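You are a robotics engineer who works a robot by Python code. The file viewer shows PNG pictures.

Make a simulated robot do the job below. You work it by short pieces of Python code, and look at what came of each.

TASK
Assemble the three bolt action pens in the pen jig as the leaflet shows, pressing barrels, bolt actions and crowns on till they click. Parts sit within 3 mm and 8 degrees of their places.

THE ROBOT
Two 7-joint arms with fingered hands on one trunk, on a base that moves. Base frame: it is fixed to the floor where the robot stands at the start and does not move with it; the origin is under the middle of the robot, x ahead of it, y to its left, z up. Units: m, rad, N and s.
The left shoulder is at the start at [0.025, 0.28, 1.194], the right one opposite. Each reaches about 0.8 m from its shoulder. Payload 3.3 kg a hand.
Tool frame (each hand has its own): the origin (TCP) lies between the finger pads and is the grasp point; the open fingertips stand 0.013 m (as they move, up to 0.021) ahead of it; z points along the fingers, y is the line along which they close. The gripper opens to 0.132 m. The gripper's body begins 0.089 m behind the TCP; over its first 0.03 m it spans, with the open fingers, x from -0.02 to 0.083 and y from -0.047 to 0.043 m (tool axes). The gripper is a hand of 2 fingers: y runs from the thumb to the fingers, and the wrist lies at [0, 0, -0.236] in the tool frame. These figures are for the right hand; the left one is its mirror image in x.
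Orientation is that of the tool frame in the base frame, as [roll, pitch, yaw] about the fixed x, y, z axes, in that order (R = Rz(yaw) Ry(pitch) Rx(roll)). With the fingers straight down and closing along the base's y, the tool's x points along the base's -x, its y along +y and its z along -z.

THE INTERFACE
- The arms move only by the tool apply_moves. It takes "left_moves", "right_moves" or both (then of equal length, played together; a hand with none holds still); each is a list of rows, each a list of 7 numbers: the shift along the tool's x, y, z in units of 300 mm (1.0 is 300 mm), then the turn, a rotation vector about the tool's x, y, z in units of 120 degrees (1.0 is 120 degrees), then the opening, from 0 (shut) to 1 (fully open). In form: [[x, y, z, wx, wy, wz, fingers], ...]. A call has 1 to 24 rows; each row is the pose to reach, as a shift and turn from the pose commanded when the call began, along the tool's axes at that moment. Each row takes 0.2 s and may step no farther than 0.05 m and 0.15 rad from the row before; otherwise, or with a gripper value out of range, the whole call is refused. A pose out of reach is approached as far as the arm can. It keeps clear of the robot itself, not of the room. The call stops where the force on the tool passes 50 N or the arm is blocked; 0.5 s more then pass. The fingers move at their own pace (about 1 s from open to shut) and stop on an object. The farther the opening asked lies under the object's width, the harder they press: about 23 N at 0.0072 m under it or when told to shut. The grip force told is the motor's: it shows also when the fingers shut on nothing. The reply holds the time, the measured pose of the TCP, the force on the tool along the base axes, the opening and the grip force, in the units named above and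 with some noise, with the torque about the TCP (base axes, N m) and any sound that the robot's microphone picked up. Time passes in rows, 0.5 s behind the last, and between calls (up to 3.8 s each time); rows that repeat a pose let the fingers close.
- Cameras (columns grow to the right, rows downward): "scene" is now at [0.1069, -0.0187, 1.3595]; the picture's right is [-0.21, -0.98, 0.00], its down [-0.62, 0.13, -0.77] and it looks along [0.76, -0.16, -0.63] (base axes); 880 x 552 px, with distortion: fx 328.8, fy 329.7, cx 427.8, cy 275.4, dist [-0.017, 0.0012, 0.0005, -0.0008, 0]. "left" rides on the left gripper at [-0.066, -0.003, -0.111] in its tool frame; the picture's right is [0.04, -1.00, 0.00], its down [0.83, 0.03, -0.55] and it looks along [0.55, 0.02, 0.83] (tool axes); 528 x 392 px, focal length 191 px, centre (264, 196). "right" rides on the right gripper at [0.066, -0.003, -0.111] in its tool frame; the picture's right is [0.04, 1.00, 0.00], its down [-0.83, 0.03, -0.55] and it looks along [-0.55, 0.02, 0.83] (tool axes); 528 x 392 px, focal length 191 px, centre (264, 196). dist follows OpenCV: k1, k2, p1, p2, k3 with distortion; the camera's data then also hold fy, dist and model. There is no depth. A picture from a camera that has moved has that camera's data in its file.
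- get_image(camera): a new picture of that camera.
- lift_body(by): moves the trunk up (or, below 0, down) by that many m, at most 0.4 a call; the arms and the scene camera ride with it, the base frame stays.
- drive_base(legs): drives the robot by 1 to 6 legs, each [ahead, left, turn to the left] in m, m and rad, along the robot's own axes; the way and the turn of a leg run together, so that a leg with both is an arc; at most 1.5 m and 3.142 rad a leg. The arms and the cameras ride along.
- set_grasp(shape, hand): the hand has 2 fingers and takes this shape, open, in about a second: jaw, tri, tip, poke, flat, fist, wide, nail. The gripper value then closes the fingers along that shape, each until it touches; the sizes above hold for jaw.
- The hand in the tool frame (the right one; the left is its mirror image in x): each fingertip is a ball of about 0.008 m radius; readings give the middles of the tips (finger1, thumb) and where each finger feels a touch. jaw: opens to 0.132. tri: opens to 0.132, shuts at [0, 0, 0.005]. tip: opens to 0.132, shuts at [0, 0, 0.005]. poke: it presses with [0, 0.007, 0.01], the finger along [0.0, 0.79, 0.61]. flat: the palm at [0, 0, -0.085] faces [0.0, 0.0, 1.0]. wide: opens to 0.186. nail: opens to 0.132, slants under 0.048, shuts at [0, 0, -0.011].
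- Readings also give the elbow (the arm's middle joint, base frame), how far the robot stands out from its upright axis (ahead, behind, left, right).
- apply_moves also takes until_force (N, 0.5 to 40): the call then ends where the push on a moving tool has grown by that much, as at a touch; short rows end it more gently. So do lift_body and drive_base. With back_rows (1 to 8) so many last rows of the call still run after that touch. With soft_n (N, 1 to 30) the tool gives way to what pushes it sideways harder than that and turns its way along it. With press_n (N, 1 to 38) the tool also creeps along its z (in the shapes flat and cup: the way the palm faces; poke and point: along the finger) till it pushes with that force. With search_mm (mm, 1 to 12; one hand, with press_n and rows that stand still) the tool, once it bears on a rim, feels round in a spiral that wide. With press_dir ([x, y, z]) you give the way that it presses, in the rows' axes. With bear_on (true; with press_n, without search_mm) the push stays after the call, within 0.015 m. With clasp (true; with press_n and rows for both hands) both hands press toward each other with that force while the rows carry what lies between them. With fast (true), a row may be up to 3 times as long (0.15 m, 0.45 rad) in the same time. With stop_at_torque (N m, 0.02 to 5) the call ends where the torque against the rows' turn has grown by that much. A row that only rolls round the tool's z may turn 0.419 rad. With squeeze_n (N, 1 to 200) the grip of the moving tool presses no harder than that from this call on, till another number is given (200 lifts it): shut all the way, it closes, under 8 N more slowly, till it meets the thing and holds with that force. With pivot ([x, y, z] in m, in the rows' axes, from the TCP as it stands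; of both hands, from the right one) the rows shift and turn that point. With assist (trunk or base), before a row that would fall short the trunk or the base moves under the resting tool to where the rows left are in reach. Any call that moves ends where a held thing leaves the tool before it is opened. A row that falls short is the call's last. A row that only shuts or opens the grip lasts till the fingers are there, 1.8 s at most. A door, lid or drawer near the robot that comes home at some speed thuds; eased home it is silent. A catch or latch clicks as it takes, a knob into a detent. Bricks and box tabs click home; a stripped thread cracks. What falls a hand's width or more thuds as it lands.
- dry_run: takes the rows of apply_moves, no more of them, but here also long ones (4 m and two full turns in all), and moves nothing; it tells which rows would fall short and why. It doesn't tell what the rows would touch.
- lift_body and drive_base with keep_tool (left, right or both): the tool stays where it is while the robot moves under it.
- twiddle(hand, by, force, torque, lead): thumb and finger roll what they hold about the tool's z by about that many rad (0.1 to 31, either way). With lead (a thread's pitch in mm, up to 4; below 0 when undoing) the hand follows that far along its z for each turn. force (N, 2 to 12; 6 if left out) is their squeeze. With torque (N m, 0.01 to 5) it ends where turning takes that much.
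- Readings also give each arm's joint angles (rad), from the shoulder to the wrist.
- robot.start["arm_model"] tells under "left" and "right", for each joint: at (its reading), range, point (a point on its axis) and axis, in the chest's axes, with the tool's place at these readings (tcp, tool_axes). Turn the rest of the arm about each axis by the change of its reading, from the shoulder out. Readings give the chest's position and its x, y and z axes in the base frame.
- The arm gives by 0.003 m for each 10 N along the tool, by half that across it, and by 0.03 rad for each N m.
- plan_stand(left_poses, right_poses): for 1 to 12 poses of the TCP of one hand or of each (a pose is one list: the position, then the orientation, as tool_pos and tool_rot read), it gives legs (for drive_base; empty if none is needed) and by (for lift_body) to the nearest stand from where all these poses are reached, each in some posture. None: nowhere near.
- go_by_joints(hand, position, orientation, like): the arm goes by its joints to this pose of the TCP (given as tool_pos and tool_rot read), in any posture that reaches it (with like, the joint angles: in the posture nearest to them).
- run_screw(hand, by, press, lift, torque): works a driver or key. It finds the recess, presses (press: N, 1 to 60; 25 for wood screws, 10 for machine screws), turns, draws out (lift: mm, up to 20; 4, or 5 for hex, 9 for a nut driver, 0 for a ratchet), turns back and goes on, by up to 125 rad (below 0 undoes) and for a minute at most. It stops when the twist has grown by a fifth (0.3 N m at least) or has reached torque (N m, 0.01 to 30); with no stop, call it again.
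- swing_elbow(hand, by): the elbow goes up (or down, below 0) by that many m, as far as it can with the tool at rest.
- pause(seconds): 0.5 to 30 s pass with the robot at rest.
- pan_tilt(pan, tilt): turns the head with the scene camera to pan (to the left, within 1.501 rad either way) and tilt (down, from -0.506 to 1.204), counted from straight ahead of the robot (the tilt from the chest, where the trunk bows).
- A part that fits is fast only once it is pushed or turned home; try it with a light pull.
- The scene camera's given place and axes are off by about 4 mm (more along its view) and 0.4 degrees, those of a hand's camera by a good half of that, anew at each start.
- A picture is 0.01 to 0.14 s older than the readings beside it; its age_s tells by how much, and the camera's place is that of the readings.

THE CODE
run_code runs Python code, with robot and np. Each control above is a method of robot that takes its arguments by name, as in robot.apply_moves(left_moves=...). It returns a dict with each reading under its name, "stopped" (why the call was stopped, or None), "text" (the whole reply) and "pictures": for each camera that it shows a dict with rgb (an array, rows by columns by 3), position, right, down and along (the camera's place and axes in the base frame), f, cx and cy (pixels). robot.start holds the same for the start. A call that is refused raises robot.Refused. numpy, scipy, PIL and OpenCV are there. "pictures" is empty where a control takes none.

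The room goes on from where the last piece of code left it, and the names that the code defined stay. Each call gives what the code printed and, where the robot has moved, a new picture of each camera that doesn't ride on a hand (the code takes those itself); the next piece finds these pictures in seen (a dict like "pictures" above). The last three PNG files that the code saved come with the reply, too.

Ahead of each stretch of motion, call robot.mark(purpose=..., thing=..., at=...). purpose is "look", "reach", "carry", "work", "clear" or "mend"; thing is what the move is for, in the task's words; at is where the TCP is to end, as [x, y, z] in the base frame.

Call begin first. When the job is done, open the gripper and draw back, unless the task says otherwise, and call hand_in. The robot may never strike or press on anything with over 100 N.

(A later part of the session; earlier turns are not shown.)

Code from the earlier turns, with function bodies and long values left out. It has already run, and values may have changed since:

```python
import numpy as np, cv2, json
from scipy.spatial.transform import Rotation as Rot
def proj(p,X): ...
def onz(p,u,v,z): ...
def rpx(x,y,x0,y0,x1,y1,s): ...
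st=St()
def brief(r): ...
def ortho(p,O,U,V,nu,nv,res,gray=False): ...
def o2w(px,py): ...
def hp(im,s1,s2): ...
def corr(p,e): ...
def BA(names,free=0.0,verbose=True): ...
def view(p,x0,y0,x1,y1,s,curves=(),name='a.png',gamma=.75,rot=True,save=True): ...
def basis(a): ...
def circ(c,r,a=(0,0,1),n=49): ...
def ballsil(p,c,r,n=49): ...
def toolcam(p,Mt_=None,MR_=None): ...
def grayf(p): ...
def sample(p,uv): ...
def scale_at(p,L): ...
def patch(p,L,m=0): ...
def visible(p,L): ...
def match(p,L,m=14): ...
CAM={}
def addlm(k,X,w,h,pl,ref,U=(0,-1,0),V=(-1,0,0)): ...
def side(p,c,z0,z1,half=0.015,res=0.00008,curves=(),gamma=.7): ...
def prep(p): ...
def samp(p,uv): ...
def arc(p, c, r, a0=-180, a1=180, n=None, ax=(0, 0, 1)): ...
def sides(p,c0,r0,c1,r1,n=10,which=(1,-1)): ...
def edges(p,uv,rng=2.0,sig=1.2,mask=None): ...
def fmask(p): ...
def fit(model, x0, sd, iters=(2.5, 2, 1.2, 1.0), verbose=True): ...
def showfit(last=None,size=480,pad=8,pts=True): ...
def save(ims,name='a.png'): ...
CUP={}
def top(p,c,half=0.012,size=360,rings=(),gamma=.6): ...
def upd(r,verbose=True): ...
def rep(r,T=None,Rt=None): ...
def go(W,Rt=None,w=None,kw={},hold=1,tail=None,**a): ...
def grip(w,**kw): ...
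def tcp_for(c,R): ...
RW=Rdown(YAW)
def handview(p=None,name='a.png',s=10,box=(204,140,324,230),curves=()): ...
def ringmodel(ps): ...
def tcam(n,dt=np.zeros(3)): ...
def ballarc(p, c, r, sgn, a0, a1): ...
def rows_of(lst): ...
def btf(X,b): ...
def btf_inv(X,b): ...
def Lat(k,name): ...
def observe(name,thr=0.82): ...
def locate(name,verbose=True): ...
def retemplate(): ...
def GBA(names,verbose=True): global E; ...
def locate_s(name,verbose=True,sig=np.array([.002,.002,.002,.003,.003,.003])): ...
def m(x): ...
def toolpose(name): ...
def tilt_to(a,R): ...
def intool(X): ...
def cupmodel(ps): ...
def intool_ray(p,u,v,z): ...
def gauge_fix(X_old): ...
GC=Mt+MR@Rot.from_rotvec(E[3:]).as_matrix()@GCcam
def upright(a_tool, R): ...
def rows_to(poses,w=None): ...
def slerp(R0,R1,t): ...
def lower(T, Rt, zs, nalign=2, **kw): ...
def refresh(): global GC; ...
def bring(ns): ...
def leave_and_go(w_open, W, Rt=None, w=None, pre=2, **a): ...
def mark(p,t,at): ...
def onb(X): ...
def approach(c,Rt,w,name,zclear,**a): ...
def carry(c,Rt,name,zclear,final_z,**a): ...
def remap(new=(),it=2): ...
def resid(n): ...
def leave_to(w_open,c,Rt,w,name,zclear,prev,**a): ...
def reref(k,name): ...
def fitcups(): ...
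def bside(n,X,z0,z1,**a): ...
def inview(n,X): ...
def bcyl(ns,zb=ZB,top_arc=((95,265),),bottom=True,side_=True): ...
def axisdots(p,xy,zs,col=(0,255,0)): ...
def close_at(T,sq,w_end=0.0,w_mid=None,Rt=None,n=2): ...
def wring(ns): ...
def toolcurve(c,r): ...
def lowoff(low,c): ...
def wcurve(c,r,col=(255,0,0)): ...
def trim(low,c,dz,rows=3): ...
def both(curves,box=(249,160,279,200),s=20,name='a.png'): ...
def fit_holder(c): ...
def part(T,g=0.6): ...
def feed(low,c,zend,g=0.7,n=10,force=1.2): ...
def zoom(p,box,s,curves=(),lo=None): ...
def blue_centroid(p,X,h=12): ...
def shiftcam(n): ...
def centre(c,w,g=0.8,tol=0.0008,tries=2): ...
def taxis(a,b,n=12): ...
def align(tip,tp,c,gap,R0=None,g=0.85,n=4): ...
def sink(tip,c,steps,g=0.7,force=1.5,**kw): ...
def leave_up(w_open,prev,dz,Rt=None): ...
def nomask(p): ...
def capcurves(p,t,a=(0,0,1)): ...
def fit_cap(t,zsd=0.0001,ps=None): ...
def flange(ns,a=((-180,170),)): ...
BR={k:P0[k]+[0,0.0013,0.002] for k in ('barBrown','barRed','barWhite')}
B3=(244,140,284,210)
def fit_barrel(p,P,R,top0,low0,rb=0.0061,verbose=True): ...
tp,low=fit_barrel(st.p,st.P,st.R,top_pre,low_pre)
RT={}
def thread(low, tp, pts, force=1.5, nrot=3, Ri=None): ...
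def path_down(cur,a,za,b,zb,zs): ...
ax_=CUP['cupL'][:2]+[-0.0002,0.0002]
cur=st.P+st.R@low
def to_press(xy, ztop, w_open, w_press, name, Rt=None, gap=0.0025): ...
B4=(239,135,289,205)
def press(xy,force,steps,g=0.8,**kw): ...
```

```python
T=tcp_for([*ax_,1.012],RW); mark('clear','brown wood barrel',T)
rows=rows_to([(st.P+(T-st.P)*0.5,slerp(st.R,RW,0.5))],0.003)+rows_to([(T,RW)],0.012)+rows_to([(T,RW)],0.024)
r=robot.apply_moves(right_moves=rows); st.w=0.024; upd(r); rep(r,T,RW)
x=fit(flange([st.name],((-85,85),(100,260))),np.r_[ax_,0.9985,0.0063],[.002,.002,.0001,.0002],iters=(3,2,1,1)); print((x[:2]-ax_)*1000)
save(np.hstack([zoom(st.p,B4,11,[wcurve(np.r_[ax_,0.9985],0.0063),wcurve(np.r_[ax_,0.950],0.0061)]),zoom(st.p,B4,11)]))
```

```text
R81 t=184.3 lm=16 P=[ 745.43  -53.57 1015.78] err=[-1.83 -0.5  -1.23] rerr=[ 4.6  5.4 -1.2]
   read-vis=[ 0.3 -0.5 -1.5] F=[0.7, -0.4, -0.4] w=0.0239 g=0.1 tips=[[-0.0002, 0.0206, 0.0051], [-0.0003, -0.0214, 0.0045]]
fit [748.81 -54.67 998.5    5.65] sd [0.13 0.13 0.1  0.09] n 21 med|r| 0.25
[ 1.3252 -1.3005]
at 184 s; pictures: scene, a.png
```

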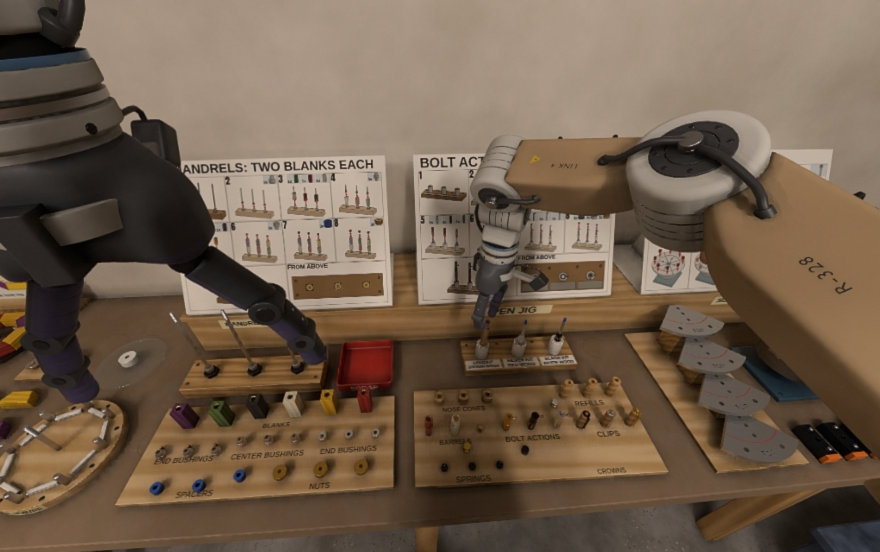

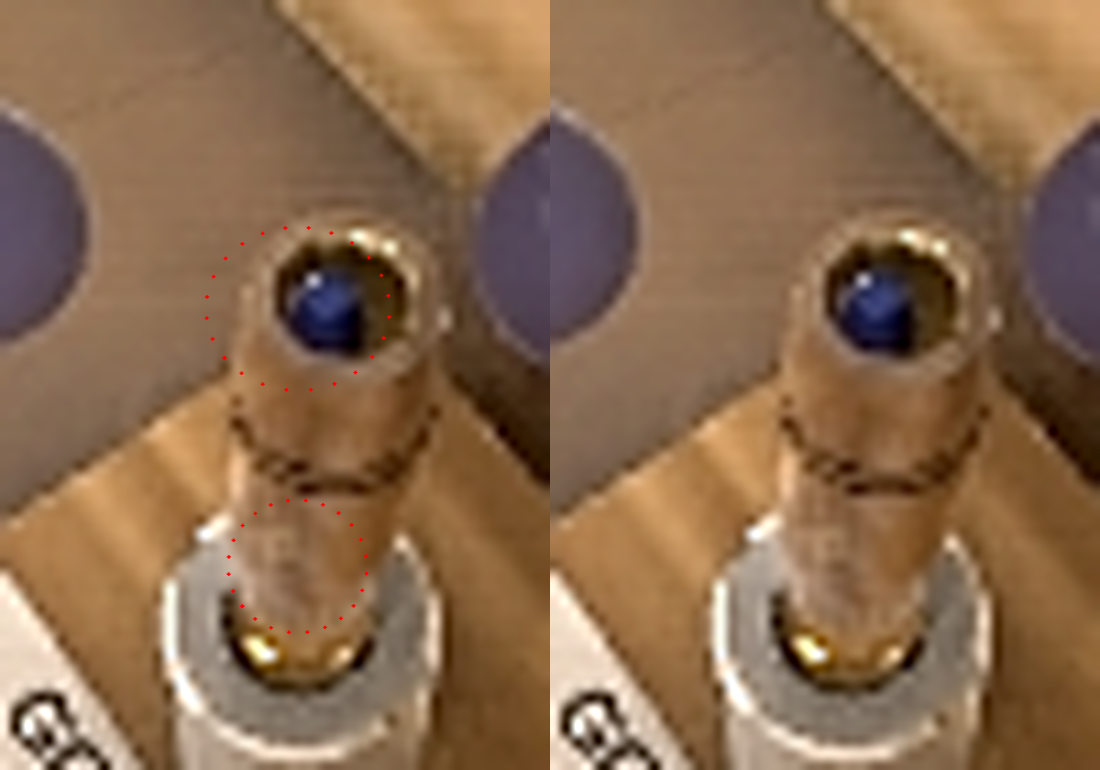

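```python
x=fit(ringmodel([st.p]),np.r_[onz(st.p,*rpx(342,298,*B4,11),0.9985),0.0043],[.001,.001,.0001,.0002],iters=(1.5,1,1)); btop=x[:3]; print((btop[:2]-ax_)*1000)
c=np.r_[ax_+(btop[:2]-ax_)*0.83,0.988]
T=tcp_for(c,RW); mark('work','brown wood barrel',T)
r=go([np.r_[T[:2],T[2]+0.012],T],RW,step=0.008,hold=1)
centre(c,0.022,tries=1,tol=0.001)
r=grip(0.0,squeeze_n=4)
pa=st.p; Pa=st.P.copy()
assert 'right_touch' in r
d=np.r_[ax_-c[:2],0]
r=lower(st.P+d,st.R.copy(),[st.P[2]+0.002,st.P[2]+0.004,st.P[2]+0.004],nalign=2)
save(np.hstack([zoom(q,B3,12,[(proj(q,circ(np.r_[ax_,0.9355],0.0065,n=25)),(255,0,0),'dots')]) for q in (pa,st.p)]))
```

```text
fit [750.26 -54.7  998.5    4.58] sd [0.07 0.09 0.1  0.05] n 30 med|r| 0.14
[ 2.7693 -1.3269]
R82 t=185.4 lm=13 P=[749.26 -54.34 992.53] err=[-0.3  -0.17 -0.48] rerr=[-5.6  0.5 -1. ]
   read-vis=[ 0.2 -1.1 -1.2] F=[-0.2, 0.2, 0.4] w=0.0244 g=0.0 tips=[[-0.0002, 0.0206, 0.0051], [-0.0003, -0.0214, 0.0045]]
offset (tool) [-0.35 -0.1  -0.48]
R83 t=186.5 lm=12 P=[749.55 -54.32 992.68]
   read-vis=[ 0.2 -1.1 -1.2] F=[-0.9, 0.4, 0.5] w=0.0104 g=3.9 tips=[[0.0003, 0.0124, 0.0039], [-0.0002, -0.0139, 0.0053]]
   right_mean force [0.21, 0.04, 0.16]
   right_touch [[-0.0005, 0.0077, 0.0064], [0.0004, -0.0074, 0.0038]]
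R84 t=187.4 lm=13 P=[747.57 -53.78 996.86] err=[ 0.32 -0.56  0.18] rerr=[ 0.3 -0.   0.2]
   read-vis=[-0.6 -2.8 -1.9] F=[-0.5, 0.2, -0.4] w=0.0104 g=4.6 tips=[[0.0003, 0.0124, 0.0039], [0.0004, -0.014, 0.0041]]
   right_touch [[0.0004, 0.0069, 0.0055], [-0.0003, -0.0071, 0.0041]]
at 188 s; pictures: scene, a.png
```

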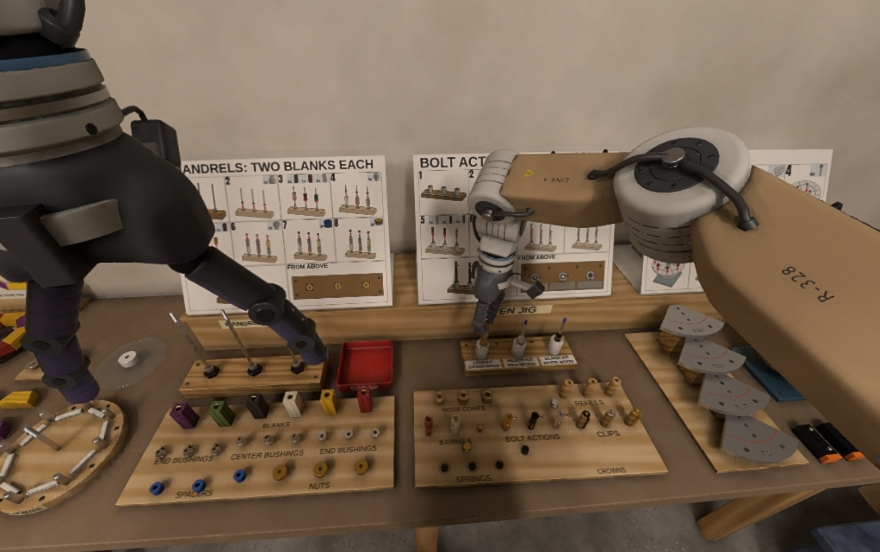

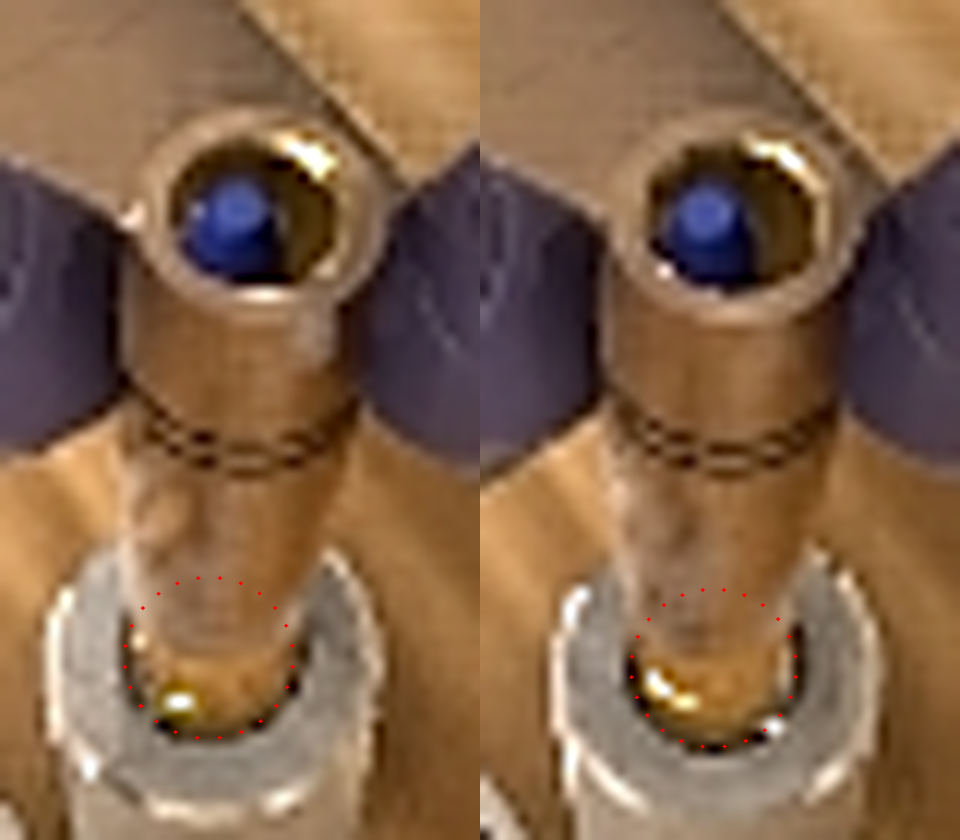

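```python
tp,low=fit_barrel(st.p,st.P,st.R,np.array([0.0,-0.0008,-0.0058]),np.array([0.0003,0.0005,0.0427])); a=showfit(size=450,pad=14)
print('top',(st.P+st.R@tp)*1000,'low',(st.P+st.R@low)*1000,ax_*1000)
cur=st.P+st.R@low
r=thread(low,tp,[np.r_[ax_,z] for z in (0.9535,0.9525,0.9515,0.9505,0.9497,0.949)],force=2,nrot=2)
t2,l2=fit_barrel(st.p,st.P,st.R,tp,low); print('top',(st.P+st.R@t2)*1000,'low',(st.P+st.R@l2)*1000)
leave_up(0.026,'brown wood barrel',0.024,RW)
x=fit(ringmodel([st.p]),np.r_[ax_,0.9985,0.0043],[.002,.002,.0001,.0002],iters=(3,2,1,1)); print('top off',(x[:2]-ax_)*1000)
save(np.hstack([a,showfit(size=450,pad=30)]))
```

```text
fit [ 0.2  -1.12  0.27  0.9 ] sd [0.08 0.08 0.13 0.12] n 46 med|r| 0.24
top [ 748.3009  -54.6246 1002.6606] low [746.7145 -53.628  954.155 ] [747.4882 -53.3686]
R85 t=189.2 lm=13 P=[747.06 -52.68 992.21] err=[ 0.11 -0.04  0.51] rerr=[ 4.8 -1.3  0. ]
   read-vis=[ 0.5 -0.6 -0.4] F=[-0.3, 0.2, 0.3] w=0.0108 g=4.3 tips=[[0.0003, 0.0124, 0.0039], [0.0004, -0.014, 0.0041]]
   right_touch [[0.0003, 0.0073, 0.0063], [-0.0001, -0.0077, 0.004]]
low end [747.65 -53.21 949.51] axis [-0.001 -0.005  1.   ]
fit [-0.25 -1.04  1.78  1.28] sd [0.1  0.08 0.11 0.1 ] n 44 med|r| 0.2
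top [747.8192 -53.0472 998.0488] low [746.388  -54.1121 949.4839]
R86 t=190.9 lm=16 P=[ 745.98  -51.6  1016.85] err=[-1.08  1.09  0.64] rerr=[-4.4  0.5 -0.8]
   read-vis=[ 0.1 -0.8 -1.4] F=[0.3, -0.4, 0.5] w=0.0257 g=0.1 tips=[[0.0001, 0.0211, 0.0053], [-0.0003, -0.022, 0.0058]]
fit [747.96 -52.39 998.5    4.62] sd [0.07 0.07 0.1  0.05] n 30 med|r| 0.1
top off [0.4762 0.9745]
at 191 s; pictures: scene, a.png
```

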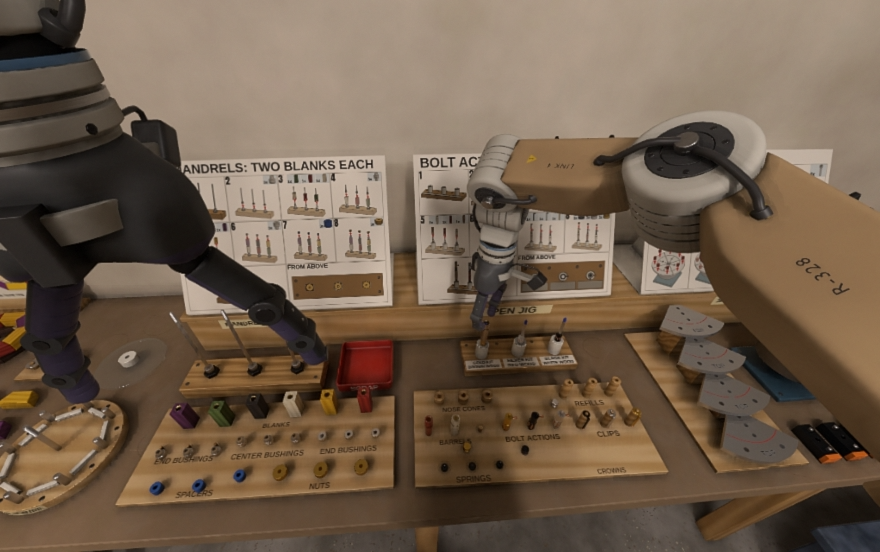

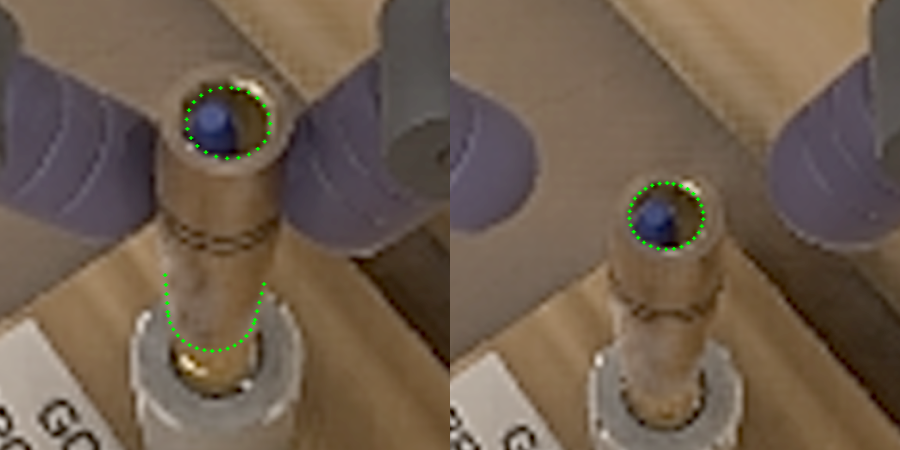

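```python
def pick_barrel(k,name,via):
    c=onb(BR[k]); c=np.r_[c[:2],0.9282]
    T=tcp_for(c,RW); mark('reach',name,T)
    r=go([np.r_[st.P[:2],1.023]]+via+[np.r_[T[:2],0.985],T],RW,0.026,hold=2,rad=0.035,step=0.03)
    x=fit(ringmodel([st.p]),np.r_[onb(BR[k]),0.0044],[.001,.001,.0001,.0004],iters=(1.5,1,1)); d=x[:3]-onb(BR[k]); print('vs predicted',d*1000)
    assert np.linalg.norm(d)<0.001
    c=np.r_[x[:2],0.9282]
    centre(c,0.022,tries=2,tol=0.001,g=0.7)
    r=grip(0.0,squeeze_n=4)
    assert 'right_touch' in r and r['right_gripper_force']>2
    return intool(np.r_[c[:2],0.9392]),intool(np.r_[c[:2],0.8907])
top_pre,low_pre=pick_barrel('barRed','red wood barrel',[[0.68,0.0,1.02]])
T=tcp_for([*CUP['cupM'][:2],1.052],RW); mark('carry','red wood barrel',np.r_[T[:2],1.0])
r=go([np.r_[st.P[:2],1.02],[0.68,-0.07,1.066],np.r_[T[:2],1.068],T],RW,hold=2,rad=0.03,step=0.028)
tp,low=fit_barrel(st.p,st.P,st.R,top_pre,low_pre); b=showfit(size=500,pad=20)
RT['cupM']=fit_cap(np.r_[CUP['cupM'][:2],1.0],0.001,[CAM[n] for n in ('R65','R76','R77','R86')]); c_=showfit(size=200)
save([b,c_])
```

```text
R87 t=194.1 lm=6 P=[593.41  70.25 934.66] err=[ 1.28 -2.4   1.46] rerr=[1.7 4.3 6.8]
   read-vis=[-0.6 -0.5 -1.6] F=[-0.4, 0.4, 0.2] w=0.0257 g=0.0 tips=[[0.0001, 0.0211, 0.0053], [-0.0003, -0.022, 0.0058]]
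   right_mean force [0.19, 0.33, -0.09]
fit [592.51  72.43 939.2    4.25] sd [0.07 0.08 0.1  0.04] n 30 med|r| 0.1
vs predicted [0.1537 0.0766 0.0006]
R88 t=194.9 lm=6 P=[592.51  72.45 933.11] err=[-0.13  0.46 -0.09]
   read-vis=[ 0.1 -0.5 -1.3] F=[0.5, 0.2, -0.4] w=0.0221 g=0.1 tips=[[-0.0002, 0.019, 0.0051], [0.0, -0.0205, 0.0046]]
offset (tool) [-0.08  0.34 -0.09]
R89 landmarks 6 rms px 0.169 d [-1.07  0.48 -0.04  0.09  0.26  0.97]
R89 t=196.0 lm=6 P=[592.69  72.51 933.2 ]
   read-vis=[ 0.  -0.5 -1.3] F=[-0.3, 0.1, -0.7] w=0.0112 g=4.0 tips=[[-0.0002, 0.013, 0.0051], [0.0005, -0.0126, 0.0049]]
   right_mean force [-0.41, 0.02, 0.13]
   right_touch [[-0.001, 0.0078, 0.0059], [0.0009, -0.0069, 0.0047]]
R90 t=200.8 lm=17 P=[ 744.67 -133.25 1056.68] err=[-1.76 -0.14 -0.33] rerr=[-1.  -3.  -1.3]
   read-vis=[ 0.3 -1.4 -1.3] F=[0.8, 0.3, -0.1] w=0.0096 g=3.3 tips=[[-0.0002, 0.013, 0.0051], [0.0005, -0.0126, 0.0049]]
   right_mean force [0.02, -0.14, -0.11]
   right_touch [[-0.001, 0.0081, 0.0051], [0.0011, -0.0055, 0.006]]
fit [ 0.22  0.87  0.25 -0.04] sd [0.06 0.06 0.1  0.1 ] n 50 med|r| 0.1
fit [ 745.87 -133.17 1000.77] sd [0.05 0.04 0.15] n 110 med|r| 0.31
at 201 s; pictures: scene, a.png
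```

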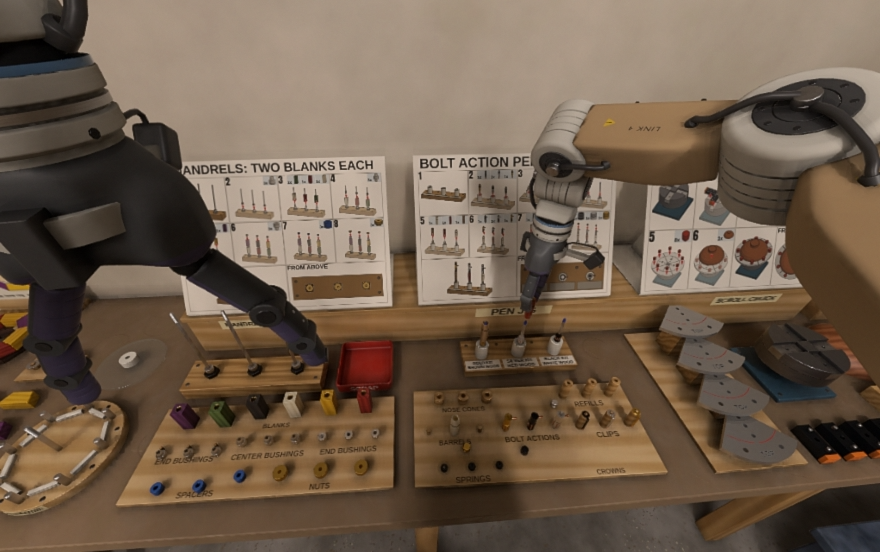

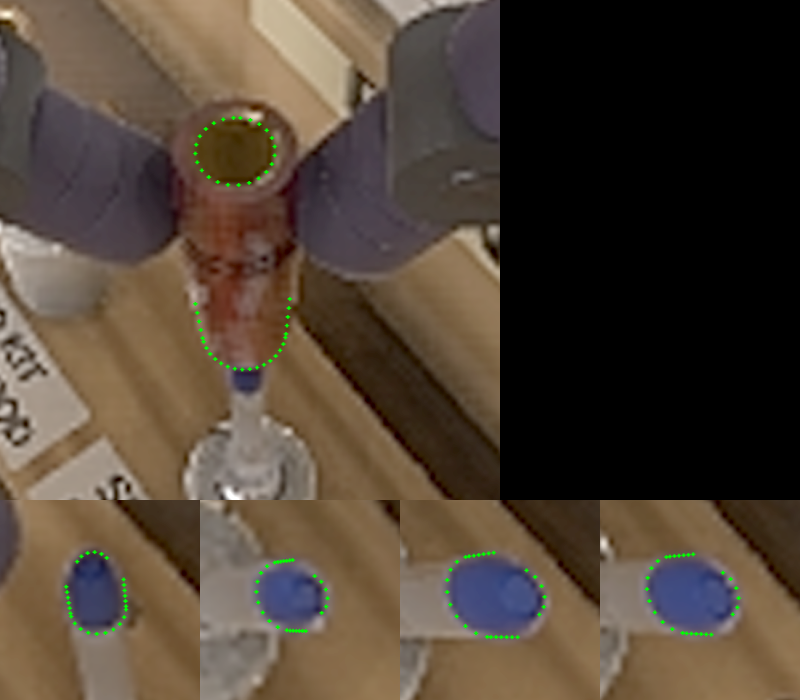

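```python
ax_=CUP['cupM'][:2]+[0.0001,0.0001]
cur=st.P+st.R@low
zs=[1.012,1.008,1.004,1.002,1.000,0.998,0.995,0.991,0.986,0.981,0.976,0.971,0.967,0.964,0.962,0.961,0.961]
r=thread(low,tp,path_down(cur,(RT['cupM'][:2]+ax_)/2,1.002,ax_,0.975,zs))
tp,low=fit_barrel(st.p,st.P,st.R,tp,low); off=lowoff(low,np.r_[ax_,0.957]); print('off',off)
a=zoom(st.p,B3,10,[toolcurve(low,0.0061),wcurve(np.r_[ax_,0.9498],0.0063)])
assert not r['stopped'] and np.hypot(*off[:2])<0.0016*1000
cur=st.P+st.R@low; aim=cur[:2]-0.6*off[:2]/1000
r=thread(low,tp,[np.r_[aim,z] for z in np.arange(cur[2]-0.0007,0.951,-0.0009)],force=2.5,Ri=st.R.copy())
t2,l2=fit_barrel(st.p,st.P,st.R,tp,low); print('top',(st.P+st.R@t2)*1000,'low',(st.P+st.R@l2)*1000)
save(np.hstack([a,zoom(st.p,B3,10,[toolcurve(low,0.0061),wcurve(np.r_[ax_,0.9498],0.0063)]),zoom(st.p,B3,10)]))
```

```text
R91 landmarks 17 rms px 0.154 d [ 0.41  1.29  1.42  0.56 -0.24  0.27]
R91 t=204.3 lm=17 P=[ 747.64 -132.57 1002.09] err=[ 0.16  1.05 -1.4 ] rerr=[-1.8 -4.5  0.6]
   read-vis=[ 0.6 -0.1 -1.8] F=[0.3, 0.0, -0.7] w=0.0096 g=3.0 tips=[[-0.0002, 0.013, 0.0051], [0.0005, -0.0126, 0.0049]]
   right_touch [[-0.0006, 0.0075, 0.0052], [0.0008, -0.0055, 0.0047]]
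low end [ 747.11 -132.33  959.6 ] axis [-0.005  0.002  1.   ]
fit [ 0.31  0.88  0.19 -0.09] sd [0.06 0.06 0.09 0.08] n 50 med|r| 0.11
off [0.4308 0.9843 2.5974]
R92 landmarks 13 rms px 0.152 d [-0.96  0.14 -0.79  1.89 -0.54  0.26]
R92 t=206.4 lm=13 P=[ 747.05 -133.85  997.56] err=[-0.33 -0.68  3.37] rerr=[-0.   0.4  0. ]
   read-vis=[ 0.1 -1.3 -1. ] F=[0.4, 1.5, -0.1] w=0.0090 g=3.0 tips=[[0.0008, 0.0141, 0.0049], [0.001, -0.0124, 0.0041]]
   right_touch [[0.0006, 0.0074, 0.005], [0.0, -0.0076, 0.0058]]
   stopped in row 8 (right hand): the force on the tool changed by as much as was asked; the commanded pose now lies on the row's line, as far along as the tool got
low end [ 746.58 -133.6   955.07] axis [-0.007  0.001  1.   ]
fit [-0.72  0.59 -0.48 -0.17] sd [0.06 0.06 0.11 0.1 ] n 47 med|r| 0.14
top [ 747.122  -132.9816 1003.5717] low [ 747.074  -133.1392  955.0659]
at 206 s; pictures: scene, a.png
```

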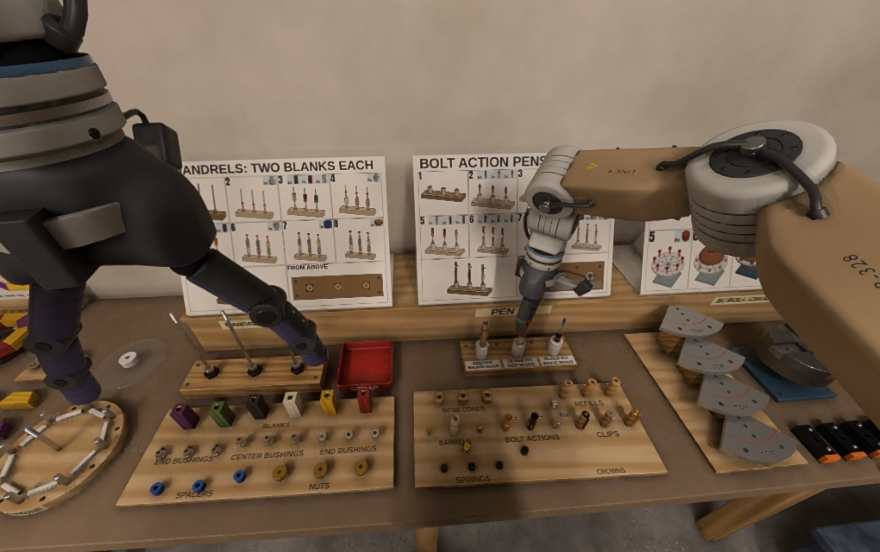

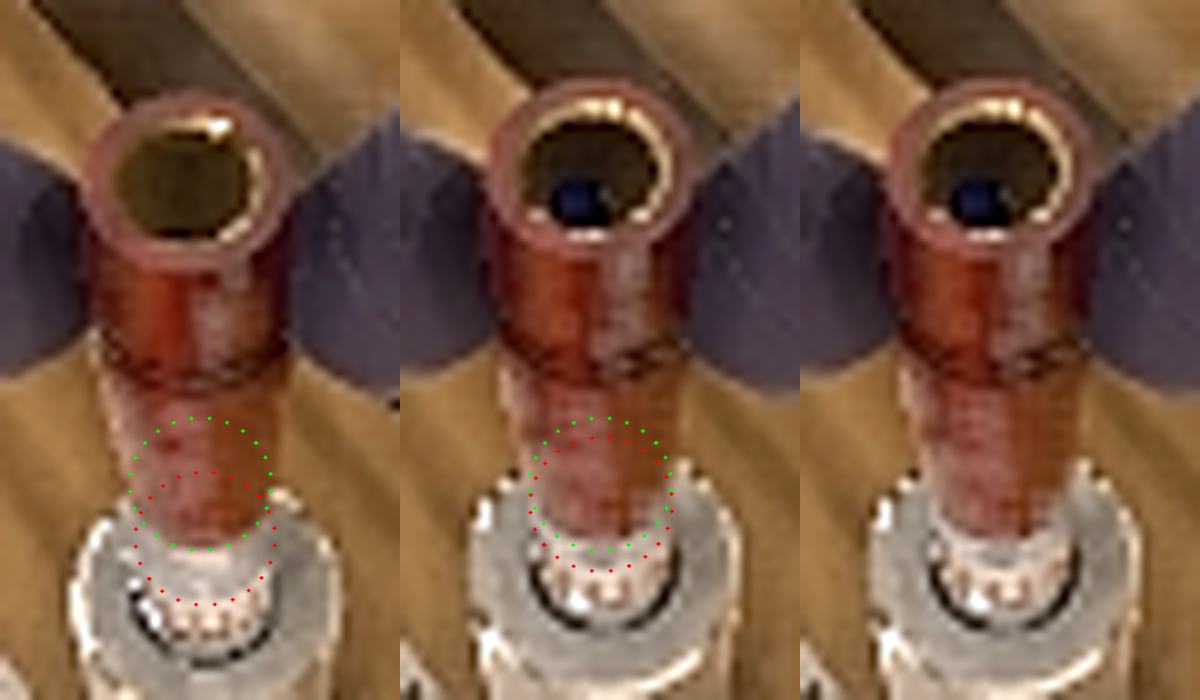

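```python
r=to_press(ax_,1.005,0.022,0.003,'red wood barrel',RW)
x=fit(flange([st.name],((-60,60),)),np.r_[ax_,1.005,0.0063],[.001,.001,.0001,.0001],iters=(2,1,1)); print('top off',(x[:2]-ax_)*1000)
def press(xy,force,n,z_touch,bias=(-0.0006,0.0004),slope=(-0.12,-0.03),g=0.8,step=0.001):
    T=part(tcp_for([xy[0]+bias[0],xy[1]+bias[1],0],st.R),g); poses=[]
    for i in range(n):
        z=st.P[2]-step*(i+1); t=min(1,(i+1)/2); e=max(0,z_touch-z)
        poses.append((np.r_[st.P[:2]+(T[:2]-st.P[:2])*t+np.array(slope)*e,z],st.R))
    r=robot.apply_moves(right_moves=rows_to(poses),until_force=force); upd(r); rep(r); print('   off',((st.P+st.R@GC)[:2]-xy)*1000); return r
r=press(ax_,12,22,1.0175)
save(np.hstack([zoom(st.p,B4,9,[wcurve(np.r_[ax_,0.9985],0.0063),wcurve(np.r_[ax_,0.950],0.0061)]),zoom(st.p,B4,9)]))
```

```text
R93 t=209.6 lm=18 P=[ 746.64 -132.91 1022.26] err=[0.11 0.1  0.96] rerr=[ 6.6  4.5 -1. ]
   read-vis=[-0.5  0.1 -2. ] F=[0.7, 0.4, 0.6] w=0.0037 g=0.1 tips=[[0.0, 0.0057, 0.0033], [-0.0003, -0.0086, 0.0042]]
fit [ 747.5  -133.78 1005.      6.25] sd [0.16 0.18 0.1  0.12] n 10 med|r| 0.24
top off [ 0.7402 -0.4721]
R94 landmarks 17 rms px 0.158 d [-0.63  0.51  0.42  0.56 -0.58  0.72]
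R94 t=213.4 lm=17 P=[ 746.27 -131.78 1014.18]
   read-vis=[-0.5 -0.2 -1.4] F=[0.2, 0.5, 3.1] w=0.0014 g=0.0 tips=[[-0.0004, 0.0102, 0.0062], [-0.0005, -0.0108, 0.0051]]
   right_touch [[0.0002, 0.0062, 0.0109], [0.0003, -0.0057, 0.0096]]
   stopped in row 17 (right hand): the force on the tool changed by as much as was asked; the commanded pose now lies on the row's line, as far along as the tool got
   off [-0.2564  1.2715]
at 213 s; pictures: scene, a.png
```

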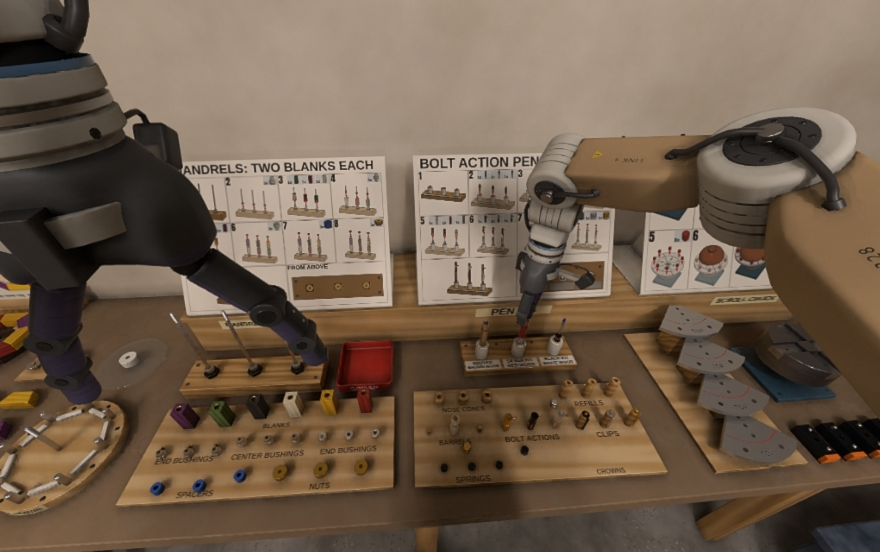

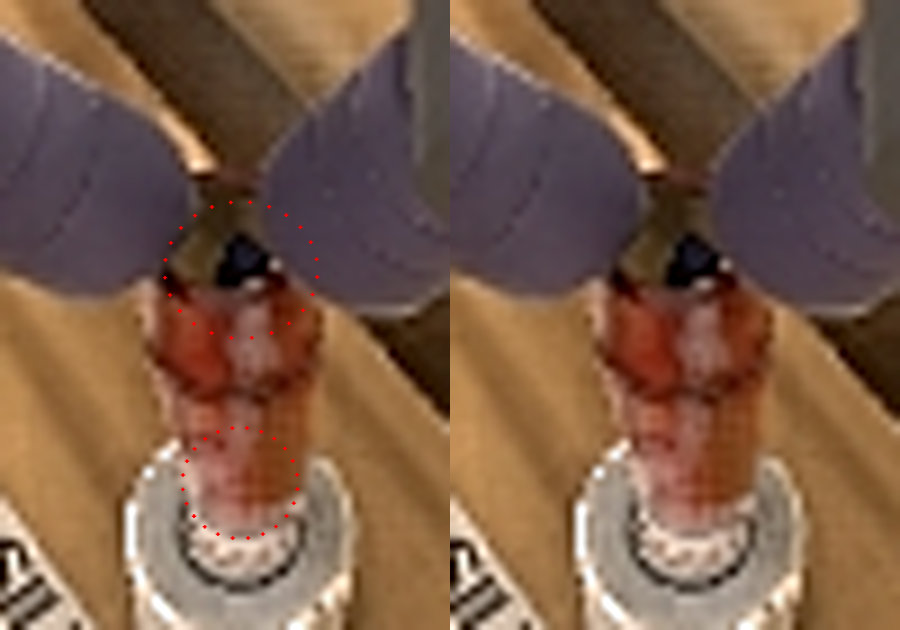

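```python
r=press(ax_,18,18,st.P[2],bias=(-0.0006,0.0002),slope=(-0.10,-0.04),g=0.6)
save(np.hstack([zoom(st.p,B4,9,[wcurve(np.r_[ax_,0.9985],0.0063),wcurve(np.r_[ax_,0.950],0.0061)]),zoom(st.p,B4,9)]))
```

```text
R95 landmarks 15 rms px 0.17 d [-1.16 -0.04  0.45  0.75  0.2   0.6 ]
R95 t=217.5 lm=15 P=[ 743.79 -133.94  995.75]
   read-vis=[ 0.9 -1.8 -0.8] F=[-0.1, -0.7, 2.7] w=0.0055 g=8.8 tips=[[0.0, 0.0088, 0.0046], [0.0002, -0.0099, 0.0039]]
   right_touch [[-0.0004, 0.0072, 0.0054], [0.0001, -0.0069, 0.0046]]
   heard: snap
   off [-2.7496 -0.8958]
at 218 s; pictures: scene, a.png
```

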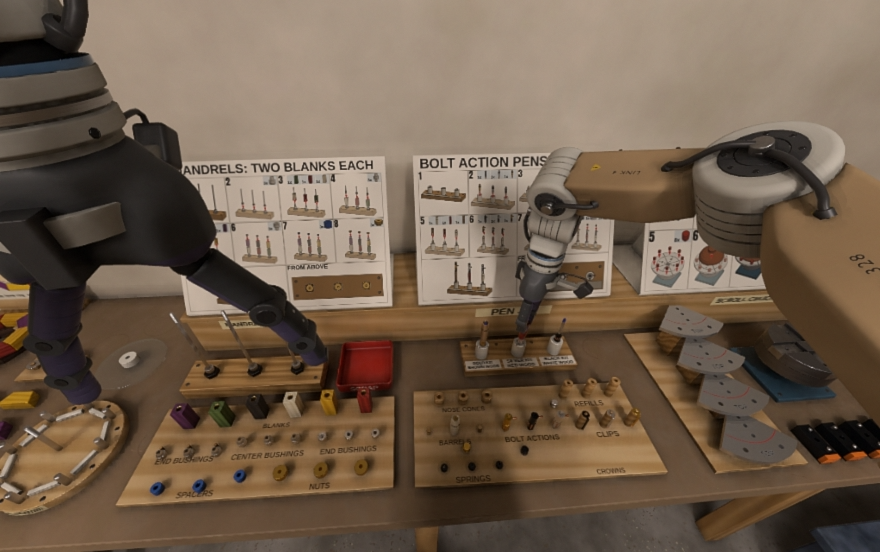

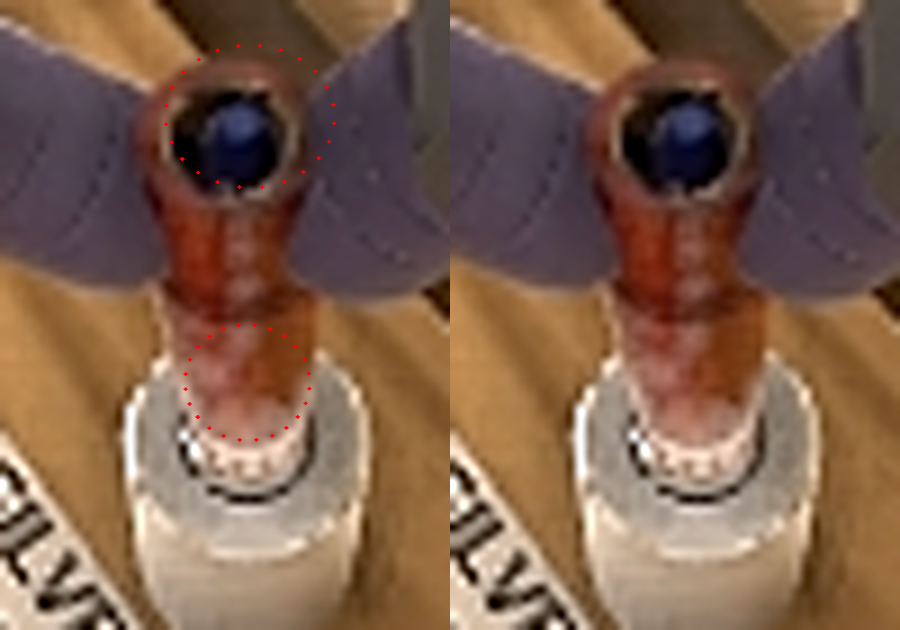

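```python
x=fit(ringmodel([st.p]),np.r_[onz(st.p,*rpx(226,140,*B4,9),0.9985),0.0043],[.001,.001,.0001,.0002],iters=(1.5,1,1)); print('top off',(x[:2]-ax_)*1000)
T=st.P+np.r_[(ax_-x[:2])*0.9,0.001]
mark('work','red wood barrel',T)
rows=rows_to([((st.P+T)/2,st.R)],0.007)+rows_to([(T,st.R)]*2,0.010)
r=robot.apply_moves(right_moves=rows); st.w=0.010; upd(r); rep(r,T)
x=fit(ringmodel([st.p]),np.r_[ax_,0.9985,0.0043],[.002,.002,.0001,.0002],iters=(3,2,1,1)); print('top off',(x[:2]-ax_)*1000); a=showfit(size=400,pad=30)
leave_up(0.026,'red wood barrel',0.021,RW)
x=fit(ringmodel([st.p]),np.r_[ax_,0.9985,0.0043],[.002,.002,.0001,.0002],iters=(3,2,1,1)); print('top off',(x[:2]-ax_)*1000)
save(np.hstack([a,showfit(size=400,pad=30)]))
```

```text
fit [ 744.15 -134.09  998.5     4.33] sd [0.08 0.08 0.1  0.05] n 29 med|r| 0.19
top off [-2.6126 -0.7736]
R96 landmarks 13 rms px 0.193 d [-0.35  0.14  1.28 -0.62  0.71 -0.53]
R96 t=218.7 lm=13 P=[ 745.81 -133.51  994.62] err=[-0.32 -0.26 -2.13]
   read-vis=[-0.3 -1.4 -1.6] F=[-0.3, -0.8, 0.2] w=0.0092 g=0.0 tips=[[0.0007, 0.011, 0.0054], [-0.0003, -0.0115, 0.0043]]
fit [ 746.5  -132.9   998.5     4.41] sd [0.08 0.1  0.1  0.06] n 30 med|r| 0.21
top off [-0.2615  0.4157]
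R97 landmarks 17 rms px 0.13 d [ 1.1   0.13  0.15  0.62  0.9  -0.04]
R97 t=220.0 lm=17 P=[ 744.53 -133.45 1016.69] err=[-1.28  0.06  1.07] rerr=[ 0.7  1.5 -0.4]
   read-vis=[ 0.2 -1.1 -0.9] F=[0.7, -0.1, -0.3] w=0.0274 g=0.1 tips=[[-0.0002, 0.0208, 0.0056], [0.0001, -0.0211, 0.004]]
fit [ 746.97 -134.03  998.5     3.32] sd [0.1  0.09 0.1  0.06] n 30 med|r| 0.2
top off [ 0.2127 -0.7157]
at 220 s; pictures: scene, a.png
```

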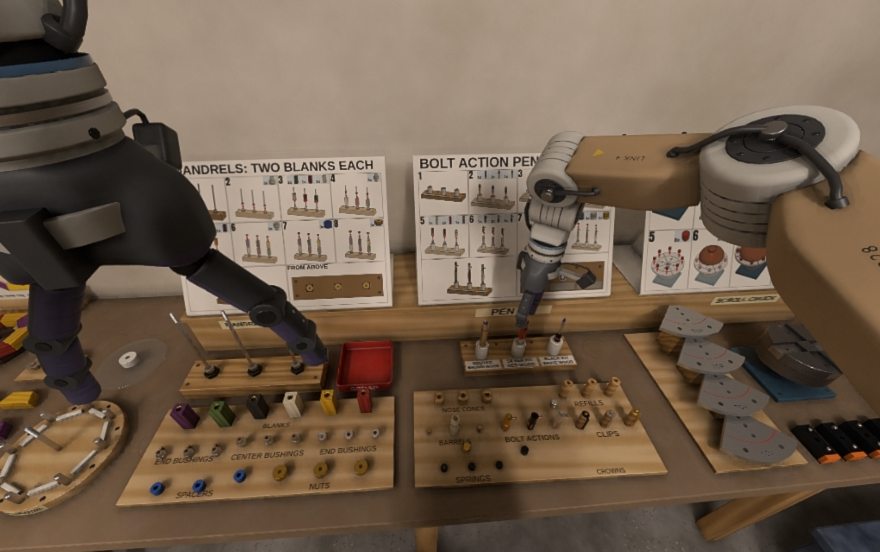

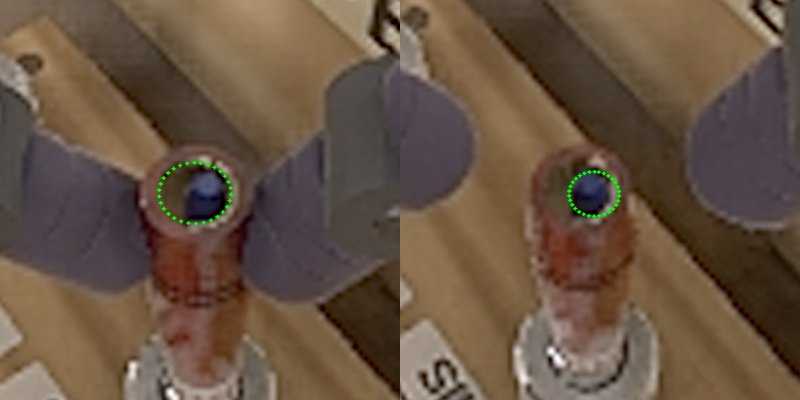

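```python
top_pre,low_pre=pick_barrel('barWhite','white wood barrel',[[0.68,-0.07,1.02]])
T=tcp_for([*CUP['cupR'][:2],1.052],RW); mark('carry','white wood barrel',np.r_[T[:2],1.0])
r=go([np.r_[st.P[:2],1.02],[0.67,-0.12,1.064],np.r_[T[:2],1.068],T],RW,hold=2,rad=0.03,step=0.028)
tp,low=fit_barrel(st.p,st.P,st.R,top_pre,low_pre); b=showfit(size=500,pad=20)
RT['cupR']=fit_cap(np.r_[CUP['cupR'][:2],1.0],0.0005,[CAM[n] for n in ('R73','R90','R91','R97')]); c_=showfit(size=200)
save([b,c_])
```

```text
R98 t=223.2 lm=8 P=[591.16  26.08 933.78] err=[ 0.54 -0.64  0.58] rerr=[-4.   0.4 -0.3]
   read-vis=[ 0.6  0.5 -0.7] F=[-0.9, 1.5, 0.0] w=0.0274 g=0.0 tips=[[-0.0002, 0.0208, 0.0056], [0.0001, -0.0211, 0.004]]
   right_mean force [0.18, 0.24, -0.11]
fit [590.9   26.33 939.65   4.9 ] sd [0.07 0.08 0.1  0.04] n 30 med|r| 0.1
vs predicted [ 0.0485 -0.0902  0.0006]
offset (tool) [-0.13  0.75  0.58]
R99 t=224.7 lm=8 P=[591.16  26.06 933.76]
   read-vis=[ 0.5  0.5 -0.7] F=[0.0, -1.0, -0.3] w=0.0119 g=3.7 tips=[[0.0002, 0.0142, 0.0051], [-0.0006, -0.0145, 0.0047]]
   right_mean force [0.09, -0.16, 0.07]
   right_touch [[-0.0019, 0.0076, 0.0054], [0.0014, -0.0065, 0.0044]]
R100 t=229.4 lm=17 P=[ 746.7  -212.62 1055.8 ] err=[ 1.02  0.56 -1.2 ] rerr=[-3.2  0.9 -0.3]
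   read-vis=[ 0.1 -1.4 -0.8] F=[-0.3, -0.3, 0.5] w=0.0117 g=3.1 tips=[[0.0002, 0.0142, 0.0051], [-0.0006, -0.0145, 0.0047]]
   right_mean force [0.21, -0.18, -0.01]
   right_touch [[-0.0016, 0.0074, 0.0047], [0.0013, -0.0071, 0.0045]]
fit [-0.18 -0.01 -0.11  0.06] sd [0.09 0.09 0.09 0.09] n 50 med|r| 0.25
fit [ 746.04 -213.36 1000.64] sd [0.05 0.04 0.15] n 112 med|r| 0.28
at 229 s; pictures: scene, a.png
```

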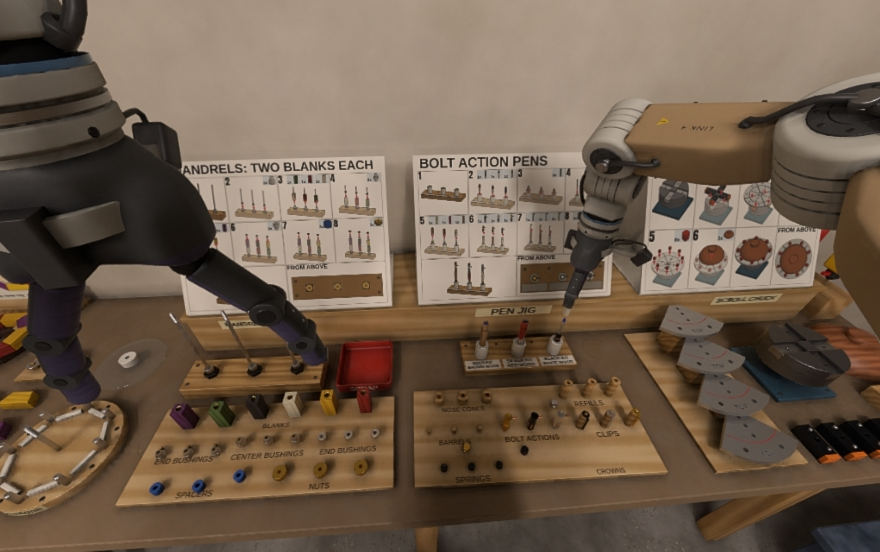

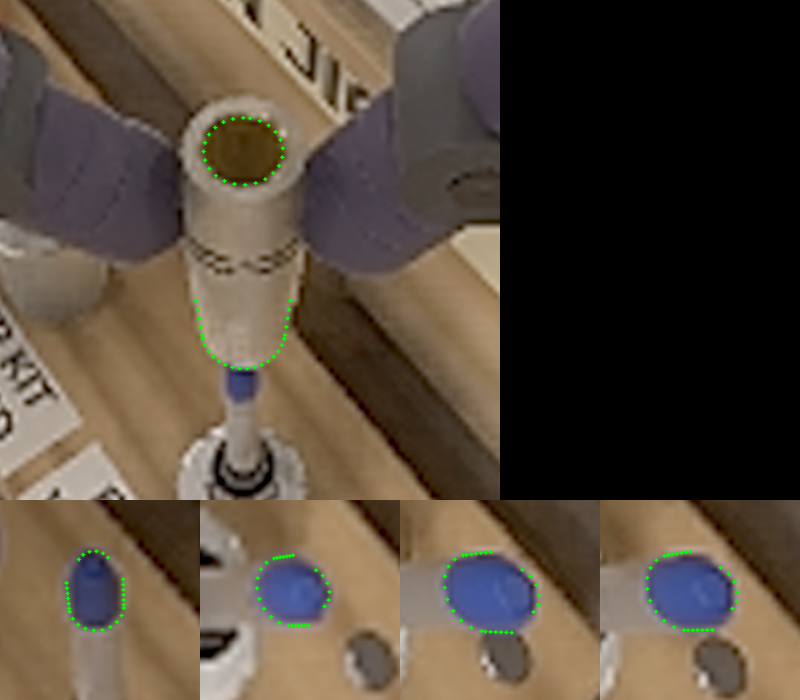

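```python
ax_=CUP['cupR'][:2]+[0.0,0.0002]
cur=st.P+st.R@low
zs=[1.011,1.007,1.004,1.002,1.000,0.998,0.995,0.991,0.986,0.981,0.976,0.971,0.967,0.964,0.962,0.961,0.961]
r=thread(low,tp,path_down(cur,(RT['cupR'][:2]+ax_)/2,1.002,ax_,0.975,zs))
tp,low=fit_barrel(st.p,st.P,st.R,tp,low); off=lowoff(low,np.r_[ax_,0.957]); print('off',off)
a=zoom(st.p,B3,10,[toolcurve(low,0.0061),wcurve(np.r_[ax_,0.9498],0.0063)])
assert not r['stopped'] and np.hypot(*off[:2])<1.6
cur=st.P+st.R@low; aim=cur[:2]-0.6*off[:2]/1000
r=thread(low,tp,[np.r_[aim,z] for z in np.arange(cur[2]-0.0007,0.951,-0.0009)],force=2.5,Ri=st.R.copy())
t2,l2=fit_barrel(st.p,st.P,st.R,tp,low); print('top',(st.P+st.R@t2)*1000,'low',(st.P+st.R@l2)*1000)
b=zoom(st.p,B3,10,[toolcurve(low,0.0061),wcurve(np.r_[ax_,0.9498],0.0063)])
r=to_press(ax_,1.005,0.022,0.0,'white wood barrel',RW)
save(np.hstack([a,b,zoom(st.p,B3,10,[wcurve(np.r_[ax_,1.005],0.0063)])]))
```

```text
R101 landmarks 14 rms px 0.171 d [ 0.01  0.4  -0.03 -0.11 -0.21  0.36]
R101 t=233.1 lm=14 P=[ 745.67 -213.9  1004.17] err=[-0.13 -0.49  0.11] rerr=[ 5.5  2.9 -0.7]
   read-vis=[ 0.2 -1.6 -1.8] F=[-0.2, 0.2, 0.0] w=0.0117 g=4.2 tips=[[0.0002, 0.0142, 0.0051], [-0.0006, -0.0145, 0.0047]]
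   right_touch [[-0.0011, 0.0077, 0.0051], [0.0022, -0.0066, 0.0047]]
low end [ 745.66 -213.53  961.11] axis [ 0.003 -0.006  1.   ]
fit [-0.12  0.04 -0.08  0.06] sd [0.07 0.07 0.09 0.09] n 50 med|r| 0.15
off [-0.2671 -0.2782  4.1137]
R102 t=235.4 lm=12 P=[ 746.04 -212.19  999.05] err=[0.21 1.54 4.57] rerr=[-0.3  0.8  0.3]
   read-vis=[-0.5 -0.9 -1.8] F=[0.0, 0.3, 1.4] w=0.0117 g=4.2 tips=[[0.0002, 0.0131, 0.005], [-0.0006, -0.0145, 0.0047]]
   right_touch [[-0.0008, 0.0079, 0.0048], [0.0011, -0.0068, 0.0056]]
   stopped in row 9 (right hand): the force on the tool changed by as much as was asked; the commanded pose now lies on the row's line, as far along as the tool got
low end [ 745.97 -211.87  955.99] axis [ 0.003 -0.005  1.   ]
fit [-0.88  0.22  1.97 -0.39] sd [0.08 0.07 0.08 0.08] n 46 med|r| 0.12
top [ 746.4436 -211.4087 1004.4874] low [ 744.9976 -213.7259  955.9773]
R103 t=238.5 lm=15 P=[ 745.2  -213.91 1020.91] err=[-0.48 -0.93 -0.39] rerr=[-3.5 -5.5 -1.1]
   read-vis=[ 0.5 -0.9 -1.6] F=[0.2, -0.5, 0.6] w=0.0000 g=22.6 tips=[[-0.0004, 0.0045, 0.0039], [0.0002, -0.0047, 0.004]]
at 239 s; pictures: scene, a.png
```

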